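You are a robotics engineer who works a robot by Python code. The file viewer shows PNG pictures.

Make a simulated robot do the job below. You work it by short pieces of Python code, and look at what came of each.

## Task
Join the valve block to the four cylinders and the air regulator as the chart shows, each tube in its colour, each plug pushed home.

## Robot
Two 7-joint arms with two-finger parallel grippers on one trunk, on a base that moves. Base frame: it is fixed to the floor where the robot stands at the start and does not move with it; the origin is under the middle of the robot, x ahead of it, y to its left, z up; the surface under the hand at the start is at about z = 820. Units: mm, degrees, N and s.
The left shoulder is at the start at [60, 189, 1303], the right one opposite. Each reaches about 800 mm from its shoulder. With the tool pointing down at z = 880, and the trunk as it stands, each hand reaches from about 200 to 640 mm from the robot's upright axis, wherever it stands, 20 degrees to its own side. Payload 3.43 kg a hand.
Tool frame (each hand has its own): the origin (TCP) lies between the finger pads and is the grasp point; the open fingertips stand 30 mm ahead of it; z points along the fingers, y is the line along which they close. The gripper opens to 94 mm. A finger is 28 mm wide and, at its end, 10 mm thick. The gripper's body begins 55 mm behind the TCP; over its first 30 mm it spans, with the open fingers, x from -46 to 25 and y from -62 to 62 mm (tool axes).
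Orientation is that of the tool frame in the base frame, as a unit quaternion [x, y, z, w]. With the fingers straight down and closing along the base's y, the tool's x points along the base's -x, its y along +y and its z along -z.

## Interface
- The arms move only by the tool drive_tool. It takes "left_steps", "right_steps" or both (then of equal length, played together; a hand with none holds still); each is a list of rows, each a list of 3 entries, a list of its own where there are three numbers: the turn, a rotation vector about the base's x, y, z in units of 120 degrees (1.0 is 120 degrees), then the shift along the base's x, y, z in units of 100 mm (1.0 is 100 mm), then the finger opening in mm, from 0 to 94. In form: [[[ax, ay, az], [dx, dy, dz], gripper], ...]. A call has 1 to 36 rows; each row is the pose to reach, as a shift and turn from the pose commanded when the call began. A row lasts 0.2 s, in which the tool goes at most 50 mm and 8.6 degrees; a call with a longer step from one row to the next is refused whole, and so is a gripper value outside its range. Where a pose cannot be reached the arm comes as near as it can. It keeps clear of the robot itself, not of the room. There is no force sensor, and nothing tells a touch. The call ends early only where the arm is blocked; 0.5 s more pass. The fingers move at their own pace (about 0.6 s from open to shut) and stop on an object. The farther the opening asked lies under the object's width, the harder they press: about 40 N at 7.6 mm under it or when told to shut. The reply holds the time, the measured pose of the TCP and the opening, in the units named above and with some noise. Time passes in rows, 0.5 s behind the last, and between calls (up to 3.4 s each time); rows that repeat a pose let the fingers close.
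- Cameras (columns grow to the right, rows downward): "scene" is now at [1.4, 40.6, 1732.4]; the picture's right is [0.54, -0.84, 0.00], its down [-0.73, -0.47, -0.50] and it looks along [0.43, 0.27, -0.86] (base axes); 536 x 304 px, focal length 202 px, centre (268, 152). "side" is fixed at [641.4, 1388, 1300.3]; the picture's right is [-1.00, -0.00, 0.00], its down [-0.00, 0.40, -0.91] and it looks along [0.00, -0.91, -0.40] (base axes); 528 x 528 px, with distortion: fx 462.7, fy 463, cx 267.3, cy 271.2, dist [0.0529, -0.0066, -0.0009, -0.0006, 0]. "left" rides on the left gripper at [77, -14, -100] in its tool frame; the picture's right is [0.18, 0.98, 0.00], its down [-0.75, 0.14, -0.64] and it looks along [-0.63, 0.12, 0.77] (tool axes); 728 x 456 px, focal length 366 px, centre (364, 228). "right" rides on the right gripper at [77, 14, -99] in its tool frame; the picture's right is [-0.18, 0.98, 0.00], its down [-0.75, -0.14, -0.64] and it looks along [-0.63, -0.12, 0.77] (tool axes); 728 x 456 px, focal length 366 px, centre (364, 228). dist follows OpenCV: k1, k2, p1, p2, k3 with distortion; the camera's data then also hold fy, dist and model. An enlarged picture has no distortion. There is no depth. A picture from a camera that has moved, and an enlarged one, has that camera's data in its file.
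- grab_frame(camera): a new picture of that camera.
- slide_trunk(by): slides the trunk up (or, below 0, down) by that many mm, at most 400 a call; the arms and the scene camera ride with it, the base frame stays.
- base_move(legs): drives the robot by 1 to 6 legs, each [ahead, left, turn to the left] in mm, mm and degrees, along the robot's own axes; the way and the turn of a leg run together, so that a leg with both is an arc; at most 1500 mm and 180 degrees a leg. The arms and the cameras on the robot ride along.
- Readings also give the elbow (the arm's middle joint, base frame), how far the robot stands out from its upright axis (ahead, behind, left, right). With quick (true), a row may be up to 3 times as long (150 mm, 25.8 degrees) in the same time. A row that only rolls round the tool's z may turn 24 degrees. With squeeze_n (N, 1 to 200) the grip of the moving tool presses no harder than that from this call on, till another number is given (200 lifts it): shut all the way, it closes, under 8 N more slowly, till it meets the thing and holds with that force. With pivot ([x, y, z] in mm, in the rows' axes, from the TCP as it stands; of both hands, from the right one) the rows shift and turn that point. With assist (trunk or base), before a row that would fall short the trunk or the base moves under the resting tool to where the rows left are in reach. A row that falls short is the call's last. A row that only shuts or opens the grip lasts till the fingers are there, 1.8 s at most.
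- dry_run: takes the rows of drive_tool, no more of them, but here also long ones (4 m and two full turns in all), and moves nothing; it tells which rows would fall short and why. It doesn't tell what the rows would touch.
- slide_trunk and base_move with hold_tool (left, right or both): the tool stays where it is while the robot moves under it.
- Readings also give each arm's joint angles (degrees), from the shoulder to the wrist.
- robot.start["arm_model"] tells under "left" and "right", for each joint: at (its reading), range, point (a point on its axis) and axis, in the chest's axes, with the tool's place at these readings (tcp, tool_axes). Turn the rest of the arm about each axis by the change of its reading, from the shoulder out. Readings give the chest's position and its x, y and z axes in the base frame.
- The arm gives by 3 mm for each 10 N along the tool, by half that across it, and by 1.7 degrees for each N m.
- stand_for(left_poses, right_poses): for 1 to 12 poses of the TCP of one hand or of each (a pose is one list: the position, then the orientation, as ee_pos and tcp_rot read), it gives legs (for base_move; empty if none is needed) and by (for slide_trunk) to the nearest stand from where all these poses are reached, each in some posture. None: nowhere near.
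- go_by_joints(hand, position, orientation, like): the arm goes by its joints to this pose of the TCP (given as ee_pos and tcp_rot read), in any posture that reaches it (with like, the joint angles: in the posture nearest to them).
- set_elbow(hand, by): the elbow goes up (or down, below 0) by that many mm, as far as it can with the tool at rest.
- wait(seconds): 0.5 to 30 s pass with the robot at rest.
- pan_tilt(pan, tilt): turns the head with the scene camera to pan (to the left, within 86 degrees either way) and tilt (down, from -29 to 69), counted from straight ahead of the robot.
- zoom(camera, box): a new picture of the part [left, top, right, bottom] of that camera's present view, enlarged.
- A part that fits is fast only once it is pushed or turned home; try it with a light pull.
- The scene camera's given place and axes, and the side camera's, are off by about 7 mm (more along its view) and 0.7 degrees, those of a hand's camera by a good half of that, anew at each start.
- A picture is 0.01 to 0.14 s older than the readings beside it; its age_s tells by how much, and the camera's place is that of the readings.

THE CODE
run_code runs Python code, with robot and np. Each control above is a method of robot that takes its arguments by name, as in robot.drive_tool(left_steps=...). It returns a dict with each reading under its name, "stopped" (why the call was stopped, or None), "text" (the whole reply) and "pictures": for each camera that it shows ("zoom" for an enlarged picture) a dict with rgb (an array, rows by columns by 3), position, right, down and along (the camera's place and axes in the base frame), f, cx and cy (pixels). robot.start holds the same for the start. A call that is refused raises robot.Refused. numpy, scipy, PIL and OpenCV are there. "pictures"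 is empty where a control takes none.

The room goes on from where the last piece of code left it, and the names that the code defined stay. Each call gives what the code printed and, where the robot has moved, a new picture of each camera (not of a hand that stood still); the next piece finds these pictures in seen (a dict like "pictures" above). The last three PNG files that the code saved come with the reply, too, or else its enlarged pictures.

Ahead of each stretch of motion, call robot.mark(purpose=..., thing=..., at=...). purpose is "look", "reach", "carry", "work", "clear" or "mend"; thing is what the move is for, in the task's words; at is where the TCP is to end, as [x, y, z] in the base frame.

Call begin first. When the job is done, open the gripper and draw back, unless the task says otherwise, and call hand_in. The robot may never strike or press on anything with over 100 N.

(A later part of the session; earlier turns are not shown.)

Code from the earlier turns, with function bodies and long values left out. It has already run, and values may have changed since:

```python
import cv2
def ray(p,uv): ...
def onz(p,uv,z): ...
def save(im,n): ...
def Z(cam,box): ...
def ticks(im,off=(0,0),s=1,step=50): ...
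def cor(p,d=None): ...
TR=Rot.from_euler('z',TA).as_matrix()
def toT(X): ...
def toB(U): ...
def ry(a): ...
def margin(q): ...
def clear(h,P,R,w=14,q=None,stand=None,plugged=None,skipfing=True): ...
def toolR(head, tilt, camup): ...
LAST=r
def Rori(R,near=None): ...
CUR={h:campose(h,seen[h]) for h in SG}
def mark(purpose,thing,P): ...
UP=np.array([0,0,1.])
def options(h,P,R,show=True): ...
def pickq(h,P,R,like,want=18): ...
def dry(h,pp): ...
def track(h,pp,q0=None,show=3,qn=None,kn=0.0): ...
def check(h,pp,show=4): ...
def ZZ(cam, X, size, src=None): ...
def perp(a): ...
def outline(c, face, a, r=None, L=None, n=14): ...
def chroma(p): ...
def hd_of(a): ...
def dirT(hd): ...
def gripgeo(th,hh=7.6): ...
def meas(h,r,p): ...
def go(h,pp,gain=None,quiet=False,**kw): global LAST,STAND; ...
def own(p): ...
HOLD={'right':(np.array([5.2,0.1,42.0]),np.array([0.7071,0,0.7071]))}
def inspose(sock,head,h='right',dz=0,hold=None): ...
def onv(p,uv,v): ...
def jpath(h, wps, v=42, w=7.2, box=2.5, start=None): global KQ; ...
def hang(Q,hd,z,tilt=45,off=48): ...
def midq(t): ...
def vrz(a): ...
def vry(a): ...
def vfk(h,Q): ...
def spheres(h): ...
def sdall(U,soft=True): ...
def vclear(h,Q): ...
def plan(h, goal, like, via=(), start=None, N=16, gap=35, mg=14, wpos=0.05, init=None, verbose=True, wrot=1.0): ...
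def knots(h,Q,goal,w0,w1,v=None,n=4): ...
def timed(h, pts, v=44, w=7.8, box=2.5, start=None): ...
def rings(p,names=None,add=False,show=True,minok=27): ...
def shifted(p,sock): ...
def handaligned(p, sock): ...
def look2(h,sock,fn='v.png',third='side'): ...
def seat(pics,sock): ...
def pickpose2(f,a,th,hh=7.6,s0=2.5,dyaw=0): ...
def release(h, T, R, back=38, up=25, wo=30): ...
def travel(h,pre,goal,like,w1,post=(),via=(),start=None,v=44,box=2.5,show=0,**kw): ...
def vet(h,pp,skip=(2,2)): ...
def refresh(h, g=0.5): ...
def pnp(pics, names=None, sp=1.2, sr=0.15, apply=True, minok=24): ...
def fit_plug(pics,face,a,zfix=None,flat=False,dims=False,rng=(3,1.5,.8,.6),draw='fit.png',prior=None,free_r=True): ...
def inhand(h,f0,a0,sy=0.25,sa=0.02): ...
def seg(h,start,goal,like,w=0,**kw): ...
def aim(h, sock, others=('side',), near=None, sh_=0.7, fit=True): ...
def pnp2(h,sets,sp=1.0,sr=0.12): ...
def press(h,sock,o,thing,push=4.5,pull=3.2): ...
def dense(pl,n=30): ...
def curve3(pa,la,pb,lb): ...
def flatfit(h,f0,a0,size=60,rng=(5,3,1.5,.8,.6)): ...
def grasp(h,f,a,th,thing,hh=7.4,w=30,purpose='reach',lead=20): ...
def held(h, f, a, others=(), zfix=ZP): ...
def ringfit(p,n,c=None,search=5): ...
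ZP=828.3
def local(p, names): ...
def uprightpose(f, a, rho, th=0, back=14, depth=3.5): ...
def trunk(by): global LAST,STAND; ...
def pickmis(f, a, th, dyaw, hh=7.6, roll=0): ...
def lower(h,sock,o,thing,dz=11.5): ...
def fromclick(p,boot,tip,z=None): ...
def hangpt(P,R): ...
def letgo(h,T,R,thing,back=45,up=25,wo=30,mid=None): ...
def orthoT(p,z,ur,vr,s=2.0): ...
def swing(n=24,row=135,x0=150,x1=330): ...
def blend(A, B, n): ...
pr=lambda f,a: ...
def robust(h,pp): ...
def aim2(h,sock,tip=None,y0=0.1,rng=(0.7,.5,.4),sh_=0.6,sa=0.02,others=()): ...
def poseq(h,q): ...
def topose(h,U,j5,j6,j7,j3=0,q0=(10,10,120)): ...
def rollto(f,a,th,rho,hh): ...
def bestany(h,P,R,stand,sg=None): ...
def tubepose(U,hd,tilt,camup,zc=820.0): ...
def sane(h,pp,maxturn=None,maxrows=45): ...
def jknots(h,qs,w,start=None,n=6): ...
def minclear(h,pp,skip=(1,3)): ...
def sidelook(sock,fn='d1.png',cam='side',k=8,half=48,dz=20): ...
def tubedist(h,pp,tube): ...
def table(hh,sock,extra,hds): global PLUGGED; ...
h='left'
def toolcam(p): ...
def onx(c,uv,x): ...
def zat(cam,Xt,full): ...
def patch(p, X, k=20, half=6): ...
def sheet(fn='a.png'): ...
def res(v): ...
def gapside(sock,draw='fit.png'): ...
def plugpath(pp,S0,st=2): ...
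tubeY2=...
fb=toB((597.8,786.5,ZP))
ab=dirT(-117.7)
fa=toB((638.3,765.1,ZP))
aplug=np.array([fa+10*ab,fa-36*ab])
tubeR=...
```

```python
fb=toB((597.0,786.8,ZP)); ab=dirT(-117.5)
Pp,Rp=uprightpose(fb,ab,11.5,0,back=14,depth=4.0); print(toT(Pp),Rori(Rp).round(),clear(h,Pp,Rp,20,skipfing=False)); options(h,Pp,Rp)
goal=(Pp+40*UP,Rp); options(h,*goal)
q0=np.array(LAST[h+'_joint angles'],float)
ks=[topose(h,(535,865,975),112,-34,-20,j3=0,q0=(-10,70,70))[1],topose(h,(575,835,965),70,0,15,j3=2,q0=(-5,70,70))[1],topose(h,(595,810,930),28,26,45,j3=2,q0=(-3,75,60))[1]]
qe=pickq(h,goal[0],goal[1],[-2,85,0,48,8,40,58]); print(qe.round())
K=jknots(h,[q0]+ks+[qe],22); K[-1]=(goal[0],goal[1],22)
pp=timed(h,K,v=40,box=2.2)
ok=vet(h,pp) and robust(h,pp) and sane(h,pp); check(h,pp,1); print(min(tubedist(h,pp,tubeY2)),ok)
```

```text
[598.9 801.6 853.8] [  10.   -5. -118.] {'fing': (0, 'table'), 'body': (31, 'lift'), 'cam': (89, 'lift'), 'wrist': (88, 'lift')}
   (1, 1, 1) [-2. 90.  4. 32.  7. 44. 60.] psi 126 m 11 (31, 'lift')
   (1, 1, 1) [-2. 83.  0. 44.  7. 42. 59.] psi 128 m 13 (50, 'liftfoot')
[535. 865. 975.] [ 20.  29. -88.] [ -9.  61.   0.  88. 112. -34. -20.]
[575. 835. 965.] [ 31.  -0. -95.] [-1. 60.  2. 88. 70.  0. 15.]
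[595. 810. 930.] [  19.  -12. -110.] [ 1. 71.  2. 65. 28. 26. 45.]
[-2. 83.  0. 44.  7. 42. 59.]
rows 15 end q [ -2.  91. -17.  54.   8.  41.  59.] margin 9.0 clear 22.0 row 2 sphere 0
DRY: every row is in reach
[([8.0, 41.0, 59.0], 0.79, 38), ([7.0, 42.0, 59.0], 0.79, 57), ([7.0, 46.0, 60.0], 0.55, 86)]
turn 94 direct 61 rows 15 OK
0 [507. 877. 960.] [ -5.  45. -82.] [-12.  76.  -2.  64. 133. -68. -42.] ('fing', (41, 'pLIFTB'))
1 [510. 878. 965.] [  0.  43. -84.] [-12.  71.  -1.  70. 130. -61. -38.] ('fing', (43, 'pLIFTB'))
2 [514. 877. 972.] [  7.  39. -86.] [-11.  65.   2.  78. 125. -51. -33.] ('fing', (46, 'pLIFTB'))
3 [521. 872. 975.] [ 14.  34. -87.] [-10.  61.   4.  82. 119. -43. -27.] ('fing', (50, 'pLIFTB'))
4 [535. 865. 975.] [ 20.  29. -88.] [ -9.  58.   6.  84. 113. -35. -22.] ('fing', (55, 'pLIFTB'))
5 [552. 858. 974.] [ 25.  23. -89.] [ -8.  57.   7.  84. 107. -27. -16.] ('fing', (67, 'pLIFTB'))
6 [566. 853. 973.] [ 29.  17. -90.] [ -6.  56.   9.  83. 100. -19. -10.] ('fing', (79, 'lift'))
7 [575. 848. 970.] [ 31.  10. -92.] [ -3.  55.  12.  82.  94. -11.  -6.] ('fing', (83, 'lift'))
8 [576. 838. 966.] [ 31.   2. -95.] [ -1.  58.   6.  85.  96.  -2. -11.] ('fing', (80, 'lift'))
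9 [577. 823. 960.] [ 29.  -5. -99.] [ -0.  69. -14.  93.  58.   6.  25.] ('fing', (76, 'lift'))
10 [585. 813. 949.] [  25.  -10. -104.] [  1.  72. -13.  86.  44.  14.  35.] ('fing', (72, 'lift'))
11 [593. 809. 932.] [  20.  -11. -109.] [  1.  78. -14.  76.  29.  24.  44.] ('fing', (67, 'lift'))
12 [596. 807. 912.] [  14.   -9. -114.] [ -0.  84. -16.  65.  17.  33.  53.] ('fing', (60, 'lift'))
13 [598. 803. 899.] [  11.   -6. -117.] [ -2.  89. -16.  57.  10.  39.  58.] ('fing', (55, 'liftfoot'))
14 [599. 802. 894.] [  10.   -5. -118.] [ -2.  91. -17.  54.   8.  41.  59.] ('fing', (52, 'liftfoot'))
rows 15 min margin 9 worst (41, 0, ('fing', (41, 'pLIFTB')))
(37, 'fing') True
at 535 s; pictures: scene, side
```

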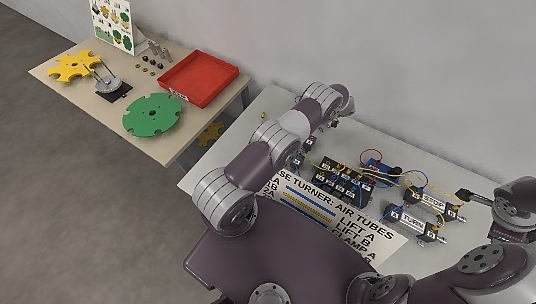

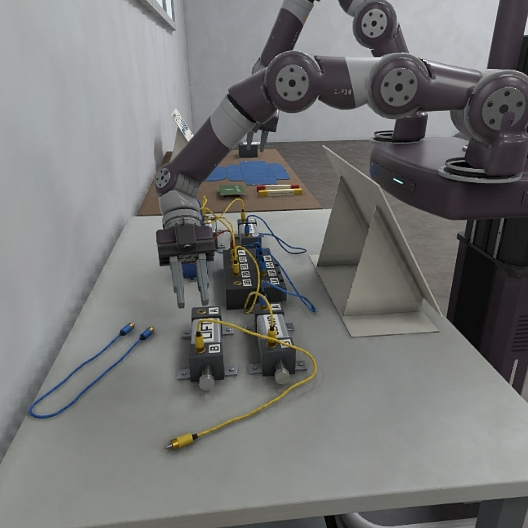

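```python
pp=timed(h,K,v=36,w=6.6,box=1.8)
if vet(h,pp) and robust(h,pp) and sane(h,pp):
    mark('reach','far blue tube, nearer plug',goal[0]); r=go(h,pp)
```

```text
rows 17 end q [ -2.  91. -17.  54.   8.  41.  59.] margin 9.0 clear 21.0 row 2 sphere 0
DRY: every row is in reach
[([8.0, 41.0, 59.0], 0.82, 23), ([7.0, 42.0, 59.0], 0.82, 41), ([7.0, 46.0, 60.0], 0.63, 66)]
turn 95 direct 61 rows 17 OK
t 539.3 at [600.1 802.1 892.4] err [ 2.2  1.  -2.5] [0.03, 0.2, 0.06] grip 22.3 q [ -2.  92. -16.  52.   7.  42.  59.] chest z 1231.3 []
at 539 s; pictures: scene, left, side
```

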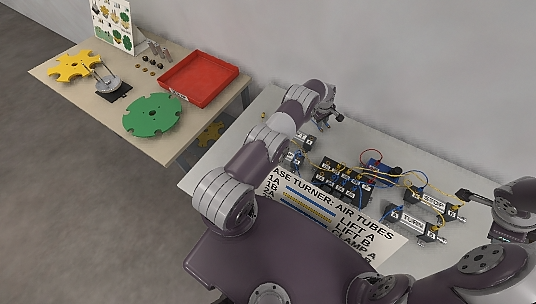

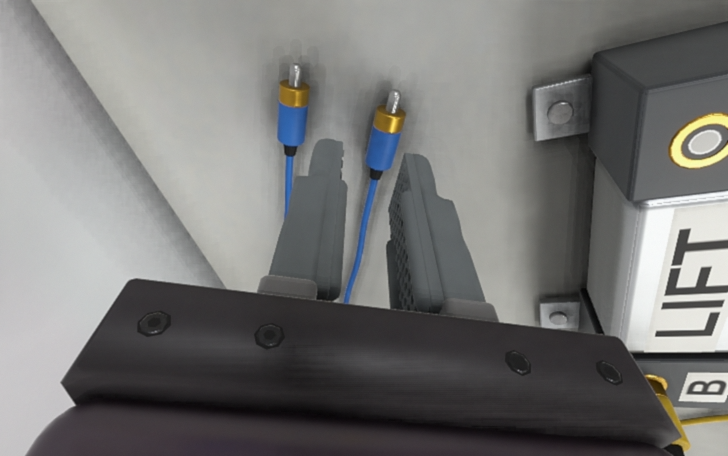

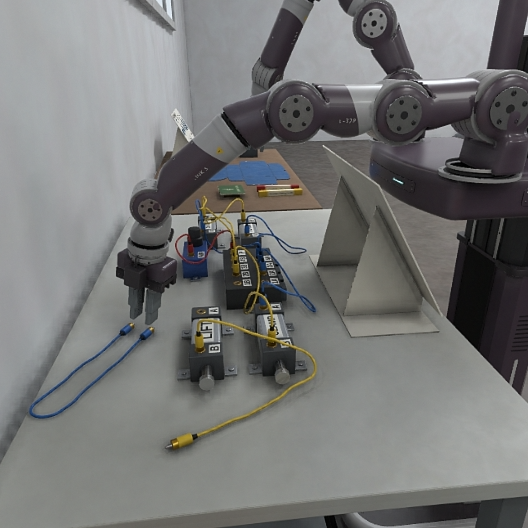

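```python
p=refresh(h); f,a=flatfit(h,fb,ab,rng=(3,1.5,.8,.6))
```

```text
settled [ 1.6 -0.3 -0.5]
plug [596.2 785.3 828.3] -117.7 [np.float64(-0.11)] (40, 0.84)
at 539 s; pictures: fit.png
```

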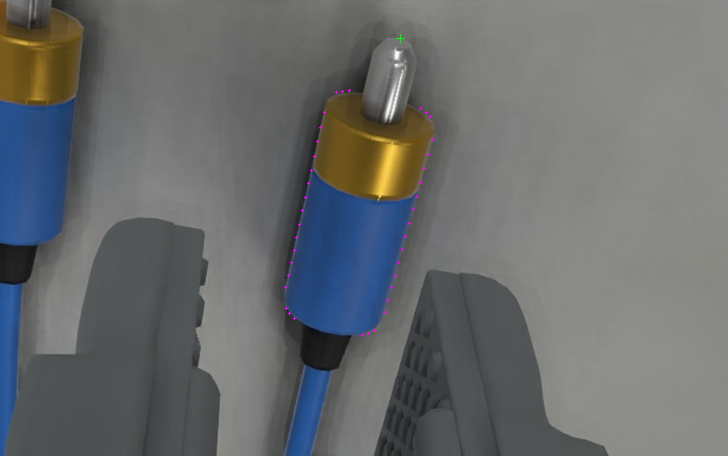

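```python
Pp,Rp=uprightpose(f,a,11.5,0,back=14,depth=4.0); Pp=Pp+0.4*UP
pp=timed(h,[(Pp-18*Rp[:,2],Rp,21),(Pp,Rp,21)],v=16,box=1.5); pp+=[(Pp,Rp,0)]
if 'every row' in dry(h,pp)['text']:
    mark('reach','far blue tube, nearer plug',Pp); r=go(h,pp,gain=0.4)
    P,R=CUR[h]; HOLD[h]=((f-Pp)@Rp,a@Rp); print(HOLD[h])
    zh=own(ZZ(h,f-14*a,60)); zq=ZZ('side',f-14*a,60); save(np.concatenate([zh['rgb'],cv2.resize(zq['rgb'],(456,456))],1),'a.png')
```

```text
DRY: every row is in reach
t 541.6 at [598.2 800.1 854.3] err [ 0.1 -0.2  0.4] [-0.2, 0.08, -0.16] grip 13.1 q [ -2.  97. -15.  46.   8.  41.  58.] chest z 1231.3 []
(array([14. ,  0.1, 26.4]), array([ 1.,  0., -0.]))
at 542 s; pictures: scene, left, side, a.png
```

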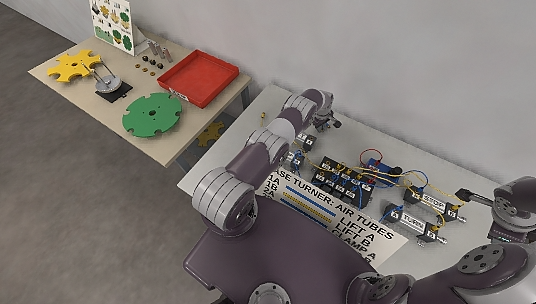

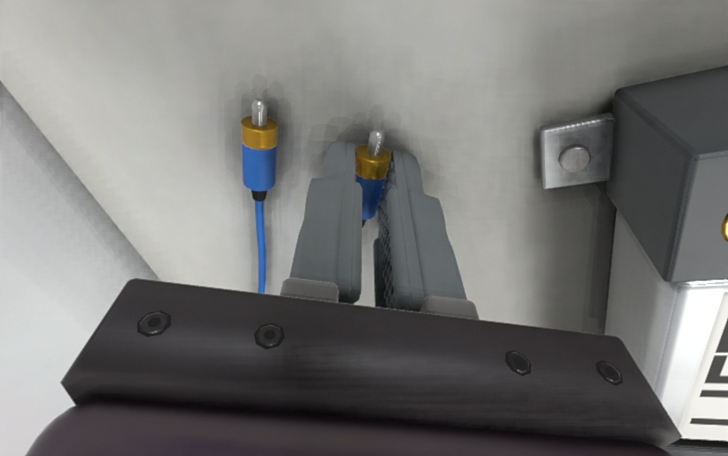

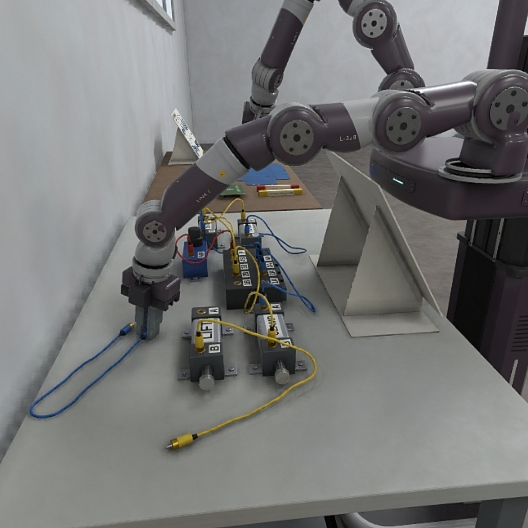

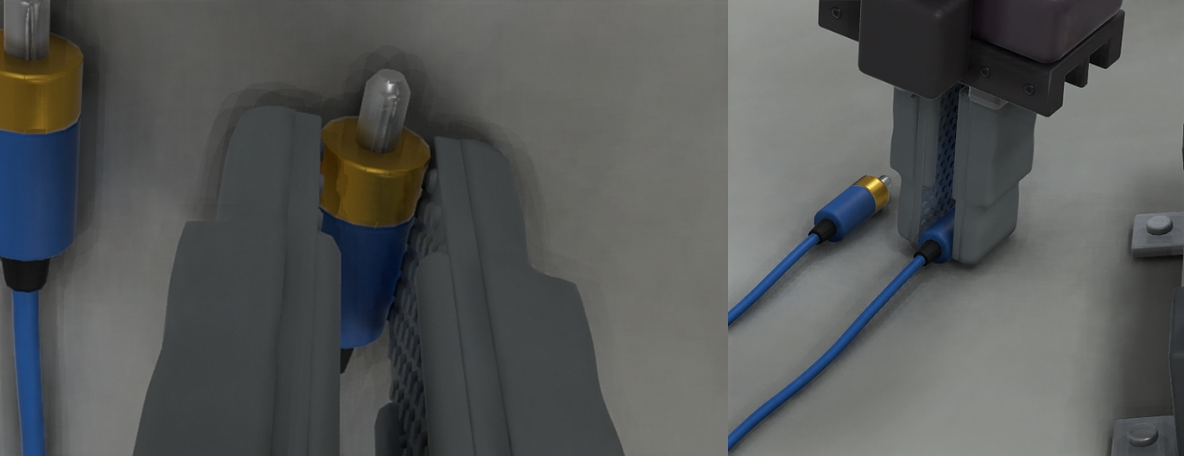

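```python
P,R=CUR[h]; pre=[(P+25*UP,R,0)]; q0=track(h,pre,show=0)[-1]
ks=[topose(h,(603,850,1030),7,42,64,j3=-8,q0=(0,65,70))[1],topose(h,(600,905,1220),6,42,74,j3=-2,q0=(5,35,80))[1],topose(h,(575,965,1385),5,42,84,j3=3,q0=(10,10,85))[1]]
K=jknots(h,[q0]+ks,0,start=pre[-1])
K=[k+((44,) if toT(k[0])[2]<1230 else (28,)) for k in K]
pp=timed(h,pre+K,v=44,box=3.5)
ok=vet(h,pp) and robust(h,pp) and sane(h,pp); check(h,pp,3); plugpath(pp,fa-36*ab,3); print(ok)
for U,j7 in [((500,1050,1390),84),((350,1060,1370),90),((220,1060,1200),90),((130,1060,1060),90)]:
    for j6 in (25,40): topose(h,U,10,j6,j7,j3=5,q0=(25,5,100))
```

```text
[ 603.  850. 1030.] [  15.   -4. -109.] [ 2. 66. -8. 66.  7. 42. 64.]
[ 600.  905. 1220.] [ 29.  -0. -95.] [ 7. 40. -2. 71.  6. 42. 74.]
[ 575.  965. 1385.] [ 45.   7. -80.] [13. 23.  3. 67.  5. 42. 84.]
rows 19 end q [ 13.  37. -26.  81.   5.  42.  84.] margin 0.0 clear 50.0 row 2 sphere 0
DRY: every row is in reach
[([5.0, 42.0, 84.0], 1.44, 2), ([5.0, 45.0, 84.0], 1.46, 2), ([4.0, 55.0, 85.0], 1.48, 2)]
turn 52 direct 51 rows 19 OK
0 [598. 800. 861.] [  10.   -5. -118.] [ -2.  96. -15.  47.   8.  41.  59.] ('body', (37, 'lift'))
3 [599. 823. 946.] [  11.   -5. -114.] [ -0.  82. -16.  62.   8.  41.  61.] ('fing', (79, 'lift'))
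6 [ 604.  861. 1068.] [  17.   -4. -106.] [  3.  67. -19.  74.   7.  42.  66.] ('body', (118, 'wall'))
9 [ 602.  895. 1188.] [ 27.  -1. -97.] [  7.  54. -22.  81.   6.  42.  72.] ('fing', (128, 'wall'))
12 [ 594.  926. 1279.] [ 35.   2. -90.] [  9.  46. -26.  83.   6.  42.  77.] ('fing', (135, 'wall'))
15 [ 582.  953. 1353.] [ 42.   5. -83.] [ 12.  40. -26.  82.   5.  42.  82.] ('fing', (144, 'wall'))
18 [ 575.  965. 1385.] [ 45.   7. -80.] [ 13.  37. -26.  81.   5.  42.  84.] ('fing', (150, 'wall'))
rows 19 min margin 0 worst (37, 0, ('body', (37, 'lift')))
0 tip [592. 777. 835.] boot [613. 818. 835.] dist 47.0 a [-0.47, -0.89, 0.0]
3 tip [594. 799. 920.] boot [613. 841. 920.] dist 110.0 a [-0.4, -0.91, 0.0]
6 tip [ 606.  836. 1042.] boot [ 618.  880. 1043.] dist 233.0 a [-0.28, -0.96, -0.02]
9 tip [ 611.  871. 1164.] boot [ 616.  917. 1165.] dist 360.0 a [-0.12, -0.99, -0.04]
12 tip [ 609.  903. 1256.] boot [ 608.  949. 1258.] dist 458.0 a [0.01, -1.0, -0.03]
15 tip [ 602.  932. 1333.] boot [ 597.  977. 1333.] dist 539.0 a [0.12, -0.99, -0.0]
18 tip [ 598.  944. 1367.] boot [ 590.  990. 1366.] dist 575.0 a [0.17, -0.99, 0.01]
True
[ 500. 1050. 1390.] [ 50.  18. -64.] [25.  9.  5. 88. 10. 25. 84.]
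[ 500. 1050. 1390.] [ 43.  13. -65.] [25. 13.  5. 78. 10. 40. 84.]
[ 350. 1060. 1370.] [ 43.  24. -48.] [ 35. -12.   5. 113.  10.  25.  90.]
[ 350. 1060. 1370.] [ 35.  17. -48.] [ 36.  -8.   5. 104.  10.  40.  90.]
[ 220. 1060. 1200.] [ 18.  14. -33.] [ 49.  -8.   5. 136.  10.  25.  90.]
[ 220. 1060. 1200.] [ 12.   4. -32.] [ 50.  -2.   5. 127.  10.  40.  90.]
[ 130. 1060. 1060.] [  1.  -7. -16.] [ 65.  20.   5. 136.  10.  25.  90.]
[ 130. 1060. 1060.] [ -1. -19. -15.] [ 66.  26.   5. 127.  10.  40.  90.]
at 542 s; pictures: scene, side
```

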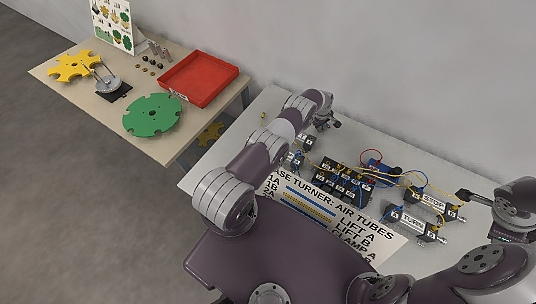

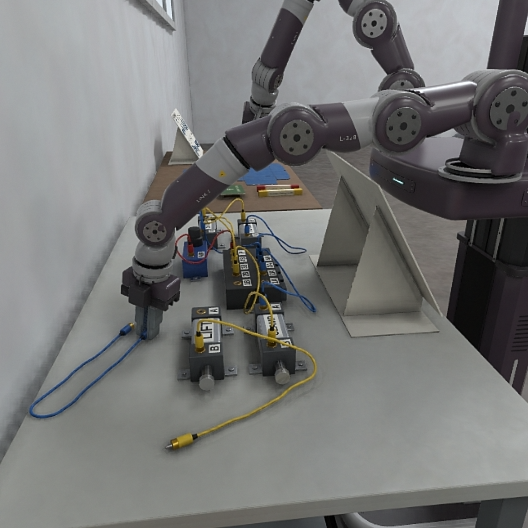

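```python
ks=[topose(h,(603,815,1030),7,42,66,j3=-8,q0=(0,65,70))[1],topose(h,(605,815,1220),6,42,76,j3=-2,q0=(5,35,80))[1],topose(h,(595,835,1395),5,40,86,j3=3,q0=(10,10,85))[1]]
K=jknots(h,[q0]+ks,0,start=pre[-1])
K=[k+((44,) if toT(k[0])[2]<1230 else (22,)) for k in K]
pp=timed(h,pre+K,v=44,box=3)
if vet(h,pp) and robust(h,pp) and sane(h,pp):
    mark('carry','far blue tube to the front of the table, within reach',toB((165,945,855))); r=go(h,pp)
    save(Z('side',[0,0,400,400])['rgb'],'a.png')
```

```text
[ 603.  815. 1030.] [  14.   -5. -110.] [-1. 66. -8. 65.  7. 42. 66.]
[ 605.  815. 1220.] [  29.   -5. -102.] [-1. 41. -2. 70.  6. 42. 76.]
[ 595.  835. 1395.] [ 48.  -3. -91.] [ 0. 23.  3. 66.  5. 40. 86.]
rows 20 end q [  0.  37. -26.  81.   5.  40.  86.] margin 0.0 clear 60.0 row 2 sphere 0
DRY: every row is in reach
[([5.0, 40.0, 86.0], 1.41, 2), ([5.0, 44.0, 86.0], 1.45, 2), ([4.0, 55.0, 88.0], 1.48, 2)]
turn 47 direct 45 rows 20 OK
t 545.8 at [ 595.2  835.3 1394.9] err [ 0.3  0.6 -0.2] [0.12, -0.05, -0.02] grip 13.1 q [  1.  35. -22.  81.   5.  38.  85.] chest z 1236.0 []
at 547 s; pictures: scene, left, side, a.png
```

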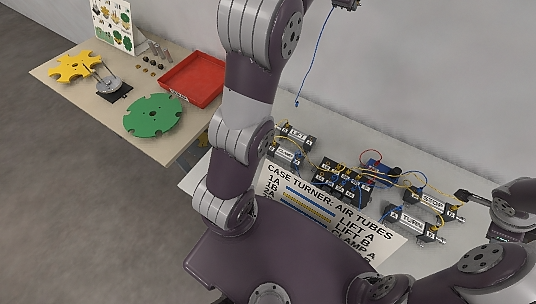

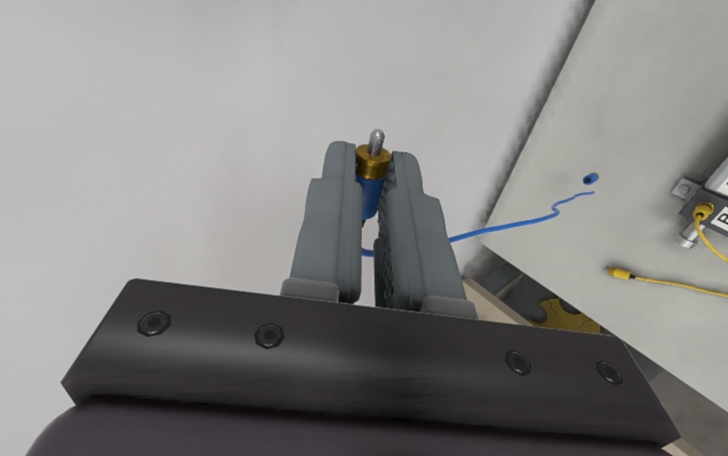

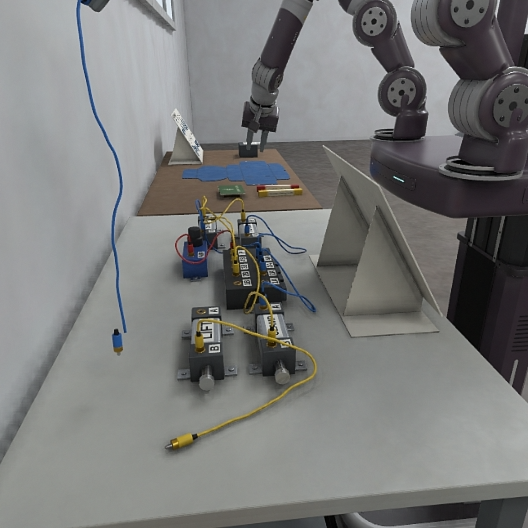

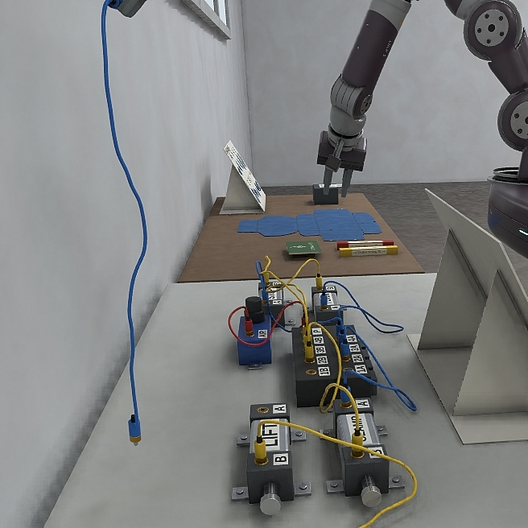

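```python
def lowblue(p,box):
    im=p['rgb'].astype(float); x0,y0,x1,y1=box; s=(im[y0:y1,x0:x1,2]-im[y0:y1,x0:x1,0])>45
    s=cv2.morphologyEx(s.astype(np.uint8),cv2.MORPH_OPEN,np.ones((3,3),np.uint8)); ys,xs=np.nonzero(s)
    if not len(ys): return None
    m=ys>ys.max()-8; return np.array([xs[m].mean()+x0,ys[m].mean()+y0])
out=[]
for i in range(40):
    r_=robot.grab_frame(camera=h); pl=own(dict(r_['pictures'][h],cam=h)); uv=lowblue(pl,(520,60,680,260))
    im=pl['rgb'].astype(float); s=((im[40:280,500:690,2]-im[40:280,500:690,0])>40).astype(np.uint8); s=cv2.morphologyEx(s,cv2.MORPH_OPEN,np.ones((5,5),np.uint8)); ys,xs=np.nonzero(s)
    if len(xs): m=xs>xs.max()-16; out.append(toT(onz(cor(pl),(xs[m].mean()+500,ys[m].mean()+40),890))[:2].round())
print(np.array(out).T.tolist())
ps=dict(robot.grab_frame(camera='side')['pictures']['side'],cam='side'); pc=dict(robot.grab_frame(camera='scene')['pictures']['scene'],cam='scene')
save(ticks(ps['rgb']),'a.png')
```

```text
[[631.0, 603.0, 609.0, 640.0, 646.0, 615.0, 601.0, 628.0, 647.0, 627.0, 605.0, 614.0, 641.0, 639.0, 616.0, 605.0, 623.0, 642.0, 633.0, 610.0, 608.0, 635.0, 642.0, 621.0, 608.0, 618.0, 639.0, 632.0, 612.0, 610.0, 628.0, 640.0, 627.0, 610.0, 612.0, 633.0, 637.0, 620.0, 611.0, 619.0], [932.0, 933.0, 878.0, 860.0, 902.0, 942.0, 902.0, 863.0, 886.0, 930.0, 920.0, 876.0, 872.0, 913.0, 934.0, 899.0, 870.0, 881.0, 919.0, 924.0, 889.0, 873.0, 899.0, 924.0, 909.0, 877.0, 882.0, 916.0, 919.0, 890.0, 876.0, 894.0, 918.0, 912.0, 886.0, 882.0, 904.0, 919.0, 902.0, 886.0]]
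at 562 s; pictures: a.png
```

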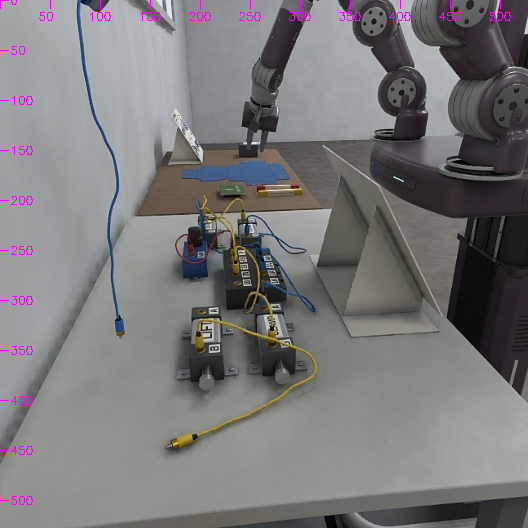

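```python
for v_ in (880,900,920):
    o_,d_=ray(cor(ps),(122,338)); oT=toT(o_); dT=d_@TR; print((oT+dT*(v_-oT[1])/dT[1]).round())
def hang(P,R):
    a_=R@HOLD[h][1]; b_=P+R@HOLD[h][0]-36*a_; ah=a_.copy(); ah[2]=0; ah/=np.linalg.norm(ah); U=toT(b_-40*ah); U[2]-=500; return U
print(hang(*CUR[h]))
q0=np.array(LAST[h+'_joint angles'],float)
ks=[topose(h,(540,970,1405),5,40,78,j3=-5,q0=(10,20,80))[1],topose(h,(430,1035,1400),5,40,70,j3=0,q0=(25,5,90))[1],topose(h,(335,1035,1345),5,40,62,j3=0,q0=(30,0,110))[1],
    topose(h,(225,1045,1225),5,38,52,j3=0,q0=(45,0,125))[1],topose(h,(140,1060,1075),5,26,42,j3=0,q0=(60,20,135))[1],topose(h,(140,1010,950),3,14,48,j3=0,q0=(55,45,135))[1]]
for q in ks: print(hang(*poseq(h,q)).round(),vclear(h,q[None]).min().round())
```

```text
[631. 880. 871.]
[626. 900. 883.]
[621. 920. 895.]
[616.8 896.1 876.5]
[ 540.  970. 1405.] [ 46.   9. -84.] [15. 20. -5. 79.  5. 40. 78.]
[ 430. 1035. 1400.] [ 40.  16. -81.] [26.  3.  0. 94.  5. 40. 70.]
[ 335. 1035. 1345.] [ 31.  16. -82.] [ 33.  -7.   0. 113.   5.  40.  62.]
[ 225. 1045. 1225.] [ 13.   9. -79.] [ 45.  -5.   0. 132.   5.  38.  52.]
[ 140. 1060. 1075.] [ -1.  -6. -72.] [ 61.  21.   0. 138.   5.  26.  42.]
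[ 140. 1010.  950.] [-10. -15. -76.] [ 53.  49.   0. 135.   3.  14.  48.]
[ 551. 1035.  888.] 173.0
[ 433. 1102.  884.] 126.0
[ 337. 1102.  827.] 88.0
[ 218. 1110.  702.] 106.0
[ 121. 1116.  547.] 105.0
[ 119. 1063.  420.] 75.0
at 562 s; pictures: none, as the robot has not moved
```

```python
ks=[topose(h,(545,965,1410),5,40,78,j3=-8,q0=(10,20,80))[1],topose(h,(435,1030,1405),5,40,70,j3=-3,q0=(25,5,90))[1],topose(h,(340,1035,1345),5,40,62,j3=0,q0=(30,0,110))[1],
    topose(h,(215,1045,1240),5,40,52,j3=0,q0=(45,0,125))[1],topose(h,(130,1060,1085),5,30,44,j3=0,q0=(60,20,135))[1]]
K=jknots(h,[q0]+ks,0)
pp=timed(h,K,v=38,box=6.7)
ok=vet(h,pp) and robust(h,pp) and sane(h,pp); check(h,pp,3)
for x in pp[::2]: print(hang(x[0],x[1]).round(),end=' ')
print(ok)
```

```text
[ 545.  965. 1410.] [ 46.   8. -85.] [14. 22. -8. 80.  5. 40. 78.]
[ 435. 1030. 1405.] [ 41.  16. -82.] [25.  5. -3. 95.  5. 40. 70.]
[ 340. 1035. 1345.] [ 31.  15. -83.] [ 32.  -6.   0. 112.   5.  40.  62.]
[ 215. 1045. 1240.] [ 14.  10. -77.] [ 47.  -8.   0. 132.   5.  40.  52.]
[ 130. 1060. 1085.] [ -1.  -7. -68.] [ 63.  20.   0. 137.   5.  30.  44.]
rows 27 end q [ 63.  21.  -3. 139.   5.  30.  44.] margin 4.0 clear 89.0 row 15 sphere 13
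DRY: every row is in reach
[([5.0, 30.0, 44.0], 1.1, 3), ([4.0, 36.0, 45.0], 1.29, 2), ([4.0, 43.0, 46.0], 1.37, 3)]
turn 70 direct 55 rows 27 OK
0 [ 595.  838. 1395.] [ 48.  -3. -91.] [  1.  35. -22.  80.   5.  39.  85.] ('fing', (131, 'wall'))
3 [ 582.  876. 1396.] [ 47.   0. -89.] [  5.  33. -22.  82.   5.  39.  84.] ('fing', (144, 'wall'))
6 [ 542.  947. 1407.] [ 46.   7. -86.] [ 12.  28. -22.  88.   4.  40.  79.] ('fing', (183, 'wall'))
9 [ 467. 1008. 1405.] [ 42.  13. -83.] [ 21.  18. -22. 100.   4.  40.  73.] ('fing', (258, 'wall'))
12 [ 377. 1032. 1365.] [ 34.  15. -82.] [ 29.   8. -21. 116.   5.  40.  66.] ('body', (314, 'chart'))
15 [ 290. 1040. 1300.] [ 23.  13. -81.] [ 37.   1. -18. 130.   6.  40.  58.] ('arm', (241, 'chest'))
18 [ 214. 1050. 1224.] [ 13.   8. -76.] [ 48.   2. -13. 139.   6.  39.  51.] ('arm', (160, 'chest'))
21 [ 158. 1058. 1146.] [  4.   0. -71.] [ 58.  10.  -7. 141.   6.  34.  45.] ('arm', (115, 'chest'))
24 [ 134. 1061. 1095.] [ -0.  -6. -69.] [ 62.  19.  -4. 139.   5.  30.  44.] ('arm', (109, 'chest'))
26 [ 130. 1060. 1085.] [ -1.  -7. -68.] [ 63.  21.  -3. 139.   5.  30.  44.] ('arm', (108, 'chest'))
rows 27 min margin 4 worst (108, 25, ('arm', (108, 'chest')))
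[616. 899. 876.] [608. 920. 876.] [590. 960. 882.] [ 555. 1012.  890.] [ 503. 1058.  892.] [ 443. 1086.  881.] [ 380. 1099.  848.] [ 319. 1104.  804.] [ 259. 1109.  755.] [ 205. 1114.  701.] [ 158. 1116.  644.] [ 127. 1117.  597.] [ 112. 1115.  567.] [ 106. 1114.  556.] True
at 563 s; pictures: scene, side
```

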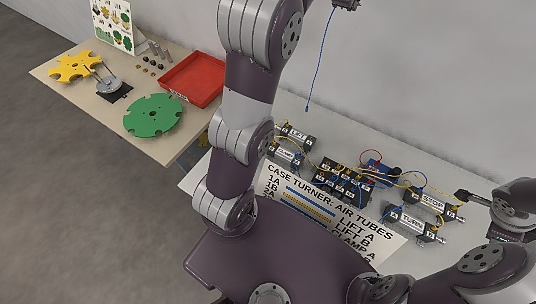

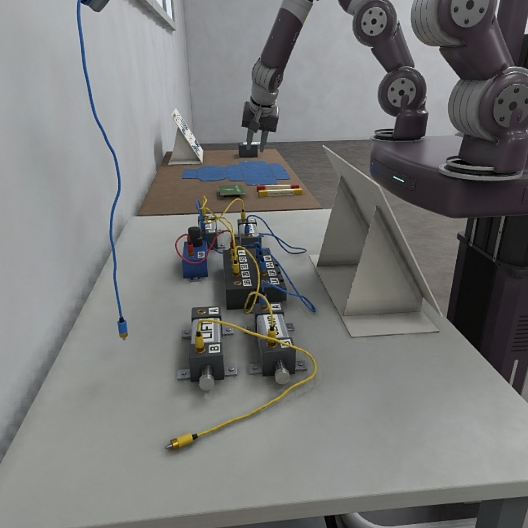

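```python
r=go(h,pp); save(Z('side',[200,200,528,528])['rgb'],'a.png')
```

```text
t 569.5 at [ 129.7 1058.7 1085.4] err [-0.6 -2.4  0.8] [0.45, -0.04, 0.22] grip 13.1 q [ 63.  16.   5. 136.   5.  30.  44.] chest z 1233.3 []
at 570 s; pictures: scene, left, side, a.png
```

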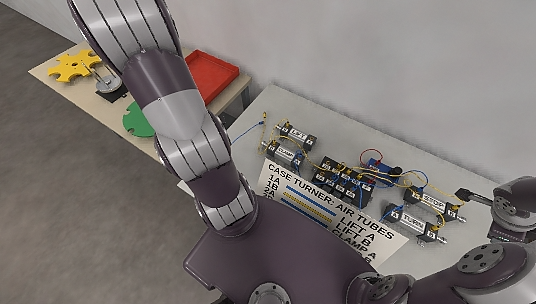

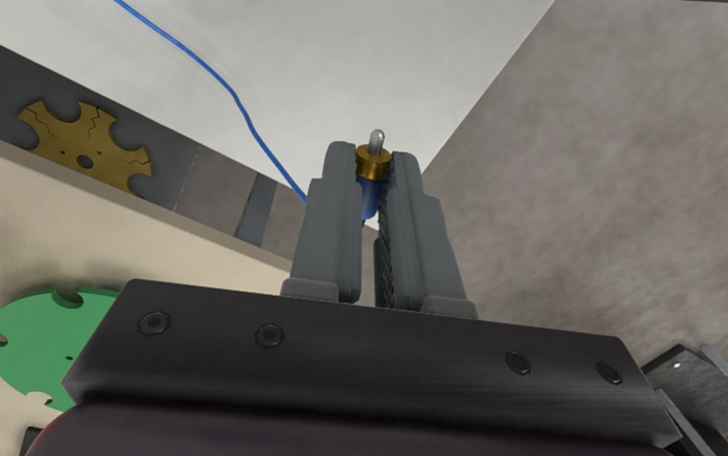

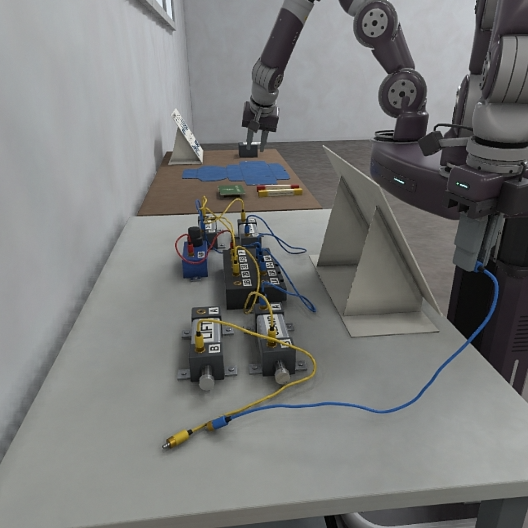

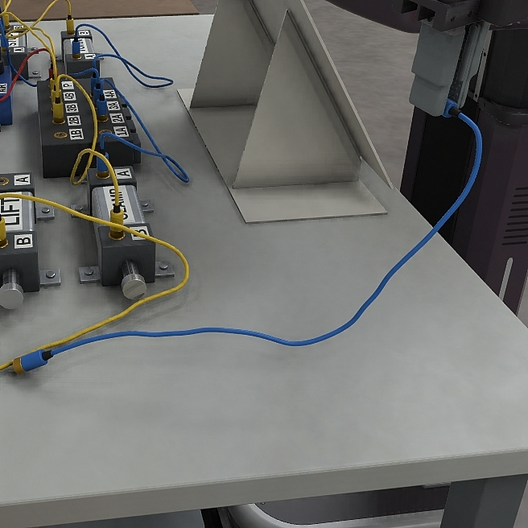

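```python
zs=dict(Z('side',[150,220,528,528]),cam='side'); save(ticks(zs['rgb']),'a.png')
pl=own(dict(robot.grab_frame(camera=h)['pictures'][h],cam=h))
zc=ZZ('scene',toB((380,1070,830)),260); save(ticks(zc['rgb']),'b.png')
zd=dict(Z('side',[155,390,245,480]),cam='side'); save(ticks(zd['rgb']),'c.png')
ps=dict(robot.grab_frame(camera='side')['pictures']['side'],cam='side')
la=[(120,3),(160,32),(205,68),(232,92),(250,125),(275,162),(303,197)]
lb=[(232,417),(260,407),(300,405),(335,404),(360,407),(383,412),(405,405),(425,388),(445,362),(470,338),(490,312),(497,285),(490,272)]
curve3(pl,la,ps,lb)
```

```text
(120, 3) [([295.0, 1096.0, 872.0], np.float64(0.33), np.float64(1.3))]
(160, 32) [([269.0, 1101.0, 867.0], np.float64(0.38), np.float64(3.5))]
(205, 68) [([232.0, 1109.0, 866.0], np.float64(0.47), np.float64(2.0))]
(232, 92) [([204.0, 1109.0, 884.0], np.float64(0.54), np.float64(1.0))]
(250, 125) [([181.0, 1111.0, 924.0], np.float64(0.63), np.float64(0.8))]
(275, 162) [([157.0, 1112.0, 960.0], np.float64(0.72), np.float64(2.2))]
(303, 197) [([135.0, 1111.0, 989.0], np.float64(0.81), np.float64(1.4))]
at 576 s; pictures: a.png, b.png, c.png
```

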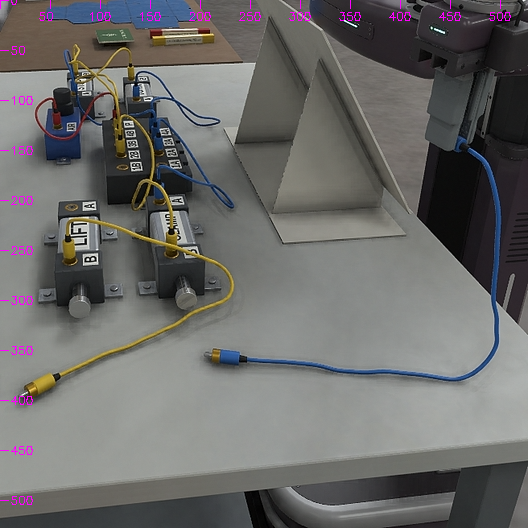

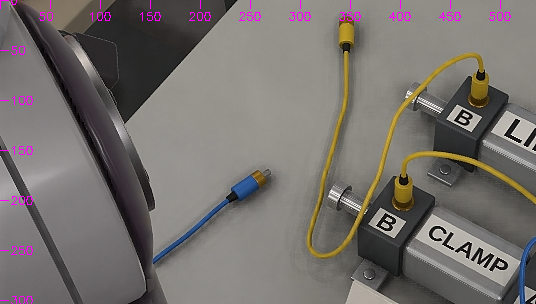

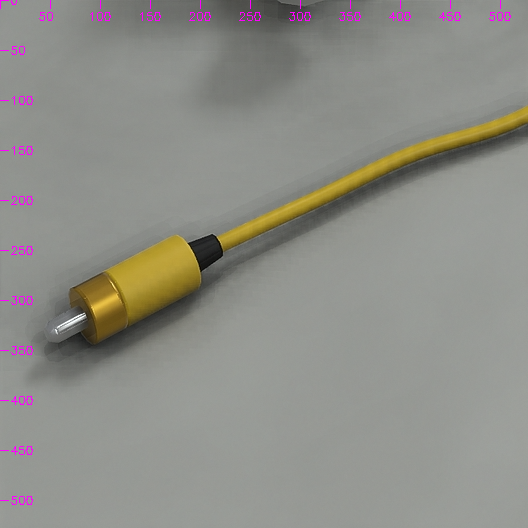

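```python
zs=dict(Z('side',[150,220,528,528]),cam='side'); save(ticks(zs['rgb']),'a.png')
pl=own(dict(robot.grab_frame(camera=h)['pictures'][h],cam=h)); save(ticks(pl['rgb']),'b.png')
f0,a0=fromclick(zs,(248,360),(204,353))
for uv in [(300,363),(340,372),(380,372),(420,376),(455,379),(485,365)]: print(uv,toT(onz(cor(zs),uv,823)).round())
```

```text
click length 46.1 [ 315.6 1075.5  828.3] -20.1
(300, 363) [ 262. 1081.  823.]
(340, 372) [ 225. 1098.  823.]
(380, 372) [ 185. 1103.  823.]
(420, 376) [ 147. 1113.  823.]
(455, 379) [ 114. 1122.  823.]
(485, 365) [  74. 1107.  823.]
at 580 s; pictures: a.png, b.png
```

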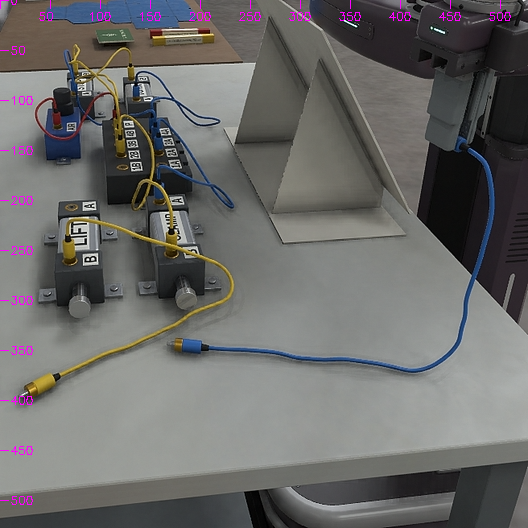

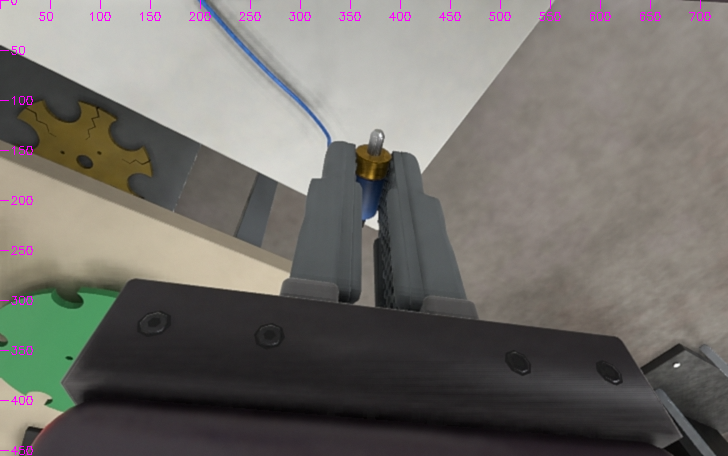

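```python
def blueplug(p,box):
    im=p['rgb'].astype(float); x0,y0,x1,y1=box; s=((im[y0:y1,x0:x1,2]-im[y0:y1,x0:x1,0])>40).astype(np.uint8)
    s=cv2.morphologyEx(s,cv2.MORPH_OPEN,np.ones((6,6),np.uint8)); ys,xs=np.nonzero(s)
    return None if not len(xs) else np.array([xs.mean()+x0,ys.mean()+y0])
out=[]; fr=[]
for i in range(30):
    r_=robot.grab_frame(camera='side'); ps=dict(r_['pictures']['side'],cam='side'); uv=blueplug(ps,(150,380,450,500)); fr.append(ps['rgb'][380:480,170:520])
    out.append(None if uv is None else toT(onz(cor(ps),uv,ZP))[:2].round().astype(int).tolist())
print(out); print(r_['text'][:200])
save(np.concatenate([np.concatenate(fr[i:i+3],1) for i in range(0,18,3)],0),'a.png')
```

```text
[[373, 1044], [373, 1044], [373, 1044], [373, 1044], [373, 1044], [373, 1044], [373, 1044], [373, 1044], [373, 1044], [373, 1044], [374, 1044], [373, 1044], [373, 1044], [373, 1044], [373, 1044], [373, 1044], [373, 1044], [373, 1044], [373, 1044], [373, 1044], [373, 1044], [373, 1044], [373, 1044], [373, 1044], [373, 1044], [373, 1044], [373, 1044], [373, 1044], [373, 1044], [373, 1044]]
taken
at 581 s; pictures: a.png
```

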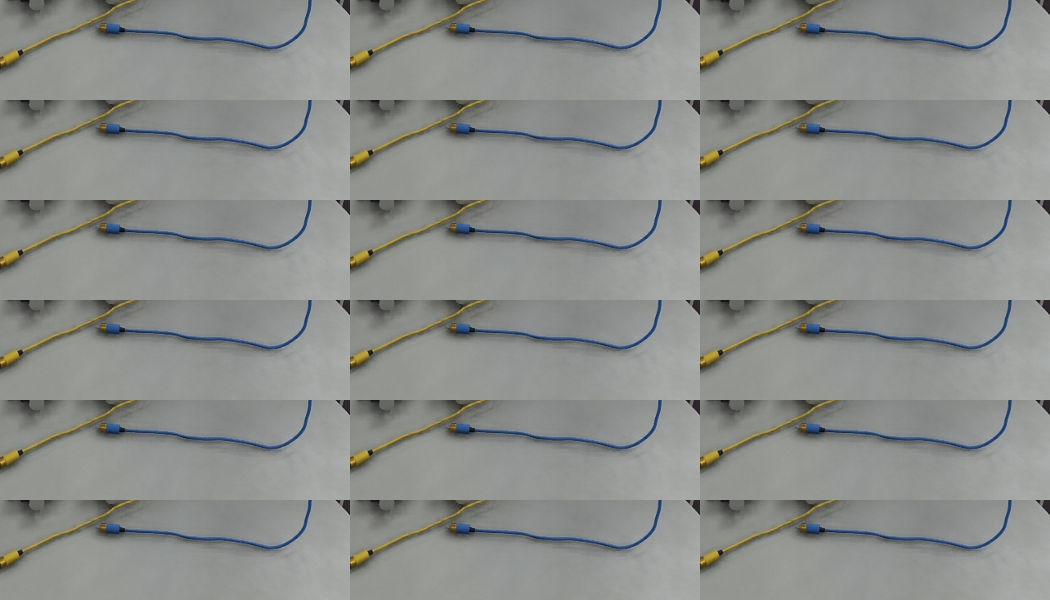

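```python
aS=dirT(-58); fS=toB((200,958,ZP+0.6)); RS=toolR(-58,0,True); PS=fS-RS@HOLD[h][0]; print(toT(PS),clear(h,PS,RS,22,skipfing=False)); options(h,PS,RS)
Pg,Rg,_=pickpose2(fS,aS,44,7.9); print(clear(h,Pg,Rg,22)); options(h,Pg,Rg)
ppS=travel(h,[],(PS+25*UP,RS),[35,55,10,125,0,0,80],0,post=[(PS,RS,0,14)],via=[toB((120,1030,985))],wpos=0.1,v=34,box=3)
ok=vet(h,ppS) and robust(h,ppS) and sane(h,ppS); check(h,ppS,2); print(ok)
```

```text
[192.6 969.9 855.3] {'fing': (5, 'table'), 'body': (58, 'chart'), 'cam': (32, 'chart'), 'wrist': (67, 'chart')}
{'fing': (86, 'chart'), 'body': (41, 'table'), 'cam': (124, 'chart'), 'wrist': (83, 'table')}
   (1, 1, 1) [69. 40. 69. 69. 51. 45.  2.] psi 178 m 10 (41, 'table')
   (1, 1, -1) [ 69.  77.   0. 117.  67.  37. -19.] psi 194 m 18 (41, 'table')
   (-1, -1, 1) [  69.   77.    0.  117. -113.  -37.  161.] psi 194 m 11 (41, 'table')
   (-1, -1, -1) [  69.   30.   92.   46. -136.  -52. -168.] psi 168 m 3 (41, 'table')
plan cost 163 end q [ 35.  51.  20. 128.   0. -20.  87.] margin 13.0 clear 35.0
rows 13 end q [35. 14. 84. 82. 29.  0. 58.] margin 11.0 clear 8.0 row 10 sphere 0
DRY: every row is in reach
[([29.0, 0.0, 58.0], 0.43, 11), ([0.0, -14.0, 87.0], 0.42, 14), ([0.0, -14.0, 87.0], 0.23, 15)]
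turn 51 direct 12 rows 13 OK
0 [ 130. 1058. 1081.] [ -0.  -7. -67.] [ 63.  17.   5. 135.   7.  30.  44.] ('arm', (105, 'chest'))
2 [ 132. 1049. 1045.] [  4.  -9. -57.] [ 65.  21.   9. 136.  20.  21.  38.] ('arm', (97, 'chest'))
4 [ 136. 1029.  993.] [  2.  -6. -45.] [ 60.  24.  22. 133.  41.   7.  34.] ('arm', (83, 'chest'))
6 [ 148. 1009.  946.] [ -5.   2. -46.] [ 45.  26.  35. 126.  49.  -7.  39.] ('arm', (66, 'chest'))
8 [178. 983. 898.] [ -3.   3. -55.] [ 36.  20.  60. 106.  37.  -7.  51.] ('cam', (40, 'chart'))
10 [192. 970. 865.] [ -0.   0. -58.] [35. 13. 81. 85. 29. -0. 58.] ('cam', (32, 'chart'))
12 [193. 970. 855.] [  0.   0. -58.] [35. 14. 84. 82. 29.  0. 58.] ('cam', (32, 'chart'))
rows 13 min margin 11 worst (32, 10, ('cam', (32, 'chart')))
True
at 581 s; pictures: scene, side
```

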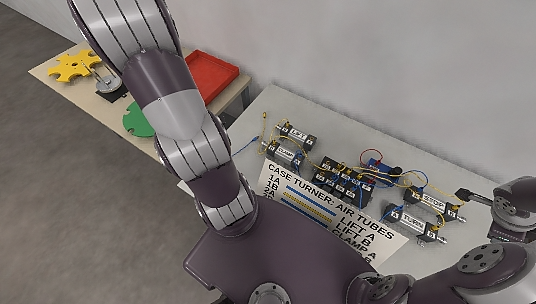

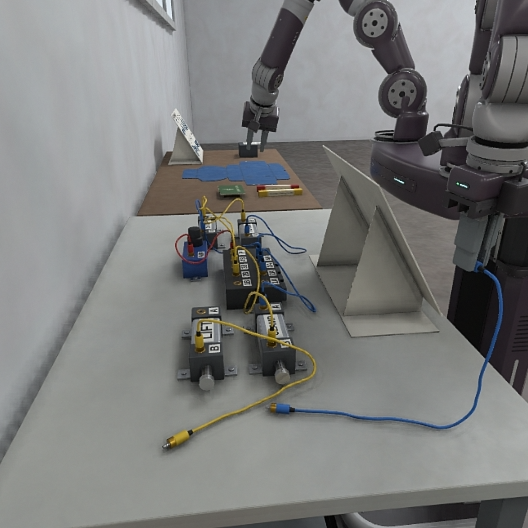

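```python
cS=toB((193,970,834.3)); RS=toolR(-58,28,True); PS=cS-RS@(HOLD[h][0]-14*HOLD[h][1]); print(toT(PS),clear(h,PS,RS,22,skipfing=False))
fS=toB((193,970,ZP))+12*aS; Pg,Rg,holdg=pickpose2(fS,aS,44,7.9)
ppS=travel(h,[],(PS+25*UP,RS),[60,62,5,125,55,22,10],0,post=[(PS,RS,0,12)],via=[toB((125,1035,985))],wpos=0.1,v=32,box=3)
ppS+=[(PS,RS,21)]+timed(h,[(Pg+1.0*UP,Rg,21)],w=6,box=1.2,start=(PS,RS,21))
ok=vet(h,ppS) and robust(h,ppS) and sane(h,ppS); check(h,ppS,2); print([round((x[0]+x[1]@[-14.5,0,30])[2],1) for x in ppS[-7:]],ok)
if ok and plan.cost<400:
    mark('carry','far blue tube to the front of the table, within reach',Pg); r=go(h,ppS)
    save(Z('side',[200,250,528,528])['rgb'],'a.png')
```

```text
[186.5 980.5 857.6] {'fing': (4, 'table'), 'body': (66, 'table'), 'cam': (85, 'chart'), 'wrist': (115, 'table')}
plan cost 54 end q [60. 28. 63. 91. 66. 27. -4.] margin 14.0 clear 38.0
rows 18 end q [ 70.  60.  33.  97.  60.  39. -11.] margin 12.0 clear 1.0 row 15 sphere 0
DRY: every row is in reach
[([60.0, 39.0, -11.0], 0.93, 12), ([61.0, 39.0, -12.0], 0.97, 10), ([53.0, 43.0, -2.0], 1.1, 9)]
turn 41 direct 40 rows 18 OK
0 [ 129. 1058. 1080.] [ -1.  -8. -68.] [ 63.  17.   5. 135.   6.  30.  44.] ('arm', (104, 'chest'))
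2 [ 128. 1049. 1042.] [  2. -12. -66.] [ 65.  23.   9. 134.  15.  26.  34.] ('arm', (96, 'chest'))
4 [ 133. 1032.  986.] [  5. -18. -63.] [ 67.  32.  16. 129.  34.  21.  16.] ('arm', (93, 'chest'))
6 [ 155. 1009.  935.] [  9. -21. -61.] [ 65.  37.  28. 119.  57.  21.  -3.] ('arm', (94, 'chest'))
8 [179. 987. 892.] [ 14. -23. -59.] [ 61.  41.  40. 108.  75.  24. -17.] ('cam', (90, 'chart'))
10 [187. 981. 865.] [ 15. -24. -58.] [ 60.  44.  44. 102.  81.  25. -22.] ('body', (74, 'table'))
12 [187. 981. 858.] [ 15. -24. -58.] [ 60.  45.  45. 100.  82.  25. -22.] ('body', (66, 'table'))
14 [186. 982. 857.] [ 16. -26. -58.] [ 62.  48.  43. 100.  78.  27. -20.] ('body', (63, 'table'))
16 [182. 987. 854.] [ 22. -35. -58.] [ 68.  58.  34.  98.  63.  37. -13.] ('body', (46, 'table'))
17 [181. 988. 853.] [ 23. -37. -58.] [ 70.  60.  33.  97.  60.  39. -11.] ('body', (42, 'table'))
rows 18 min margin 12 worst (42, 17, ('body', (42, 'table')))
[np.float64(826.3), np.float64(824.3), np.float64(824.3), np.float64(823.7), np.float64(822.5), np.float64(821.7), np.float64(821.4)] True
t 584.7 at [182.  988.5 852.8] err [ 0.9  0.1 -0.4] [-0.31, 0.02, -0.28] grip 20.8 q [70. 56. 40. 91. 57. 40. -8.] chest z 1233.5 []
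at 585 s; pictures: scene, left, side, a.png
```

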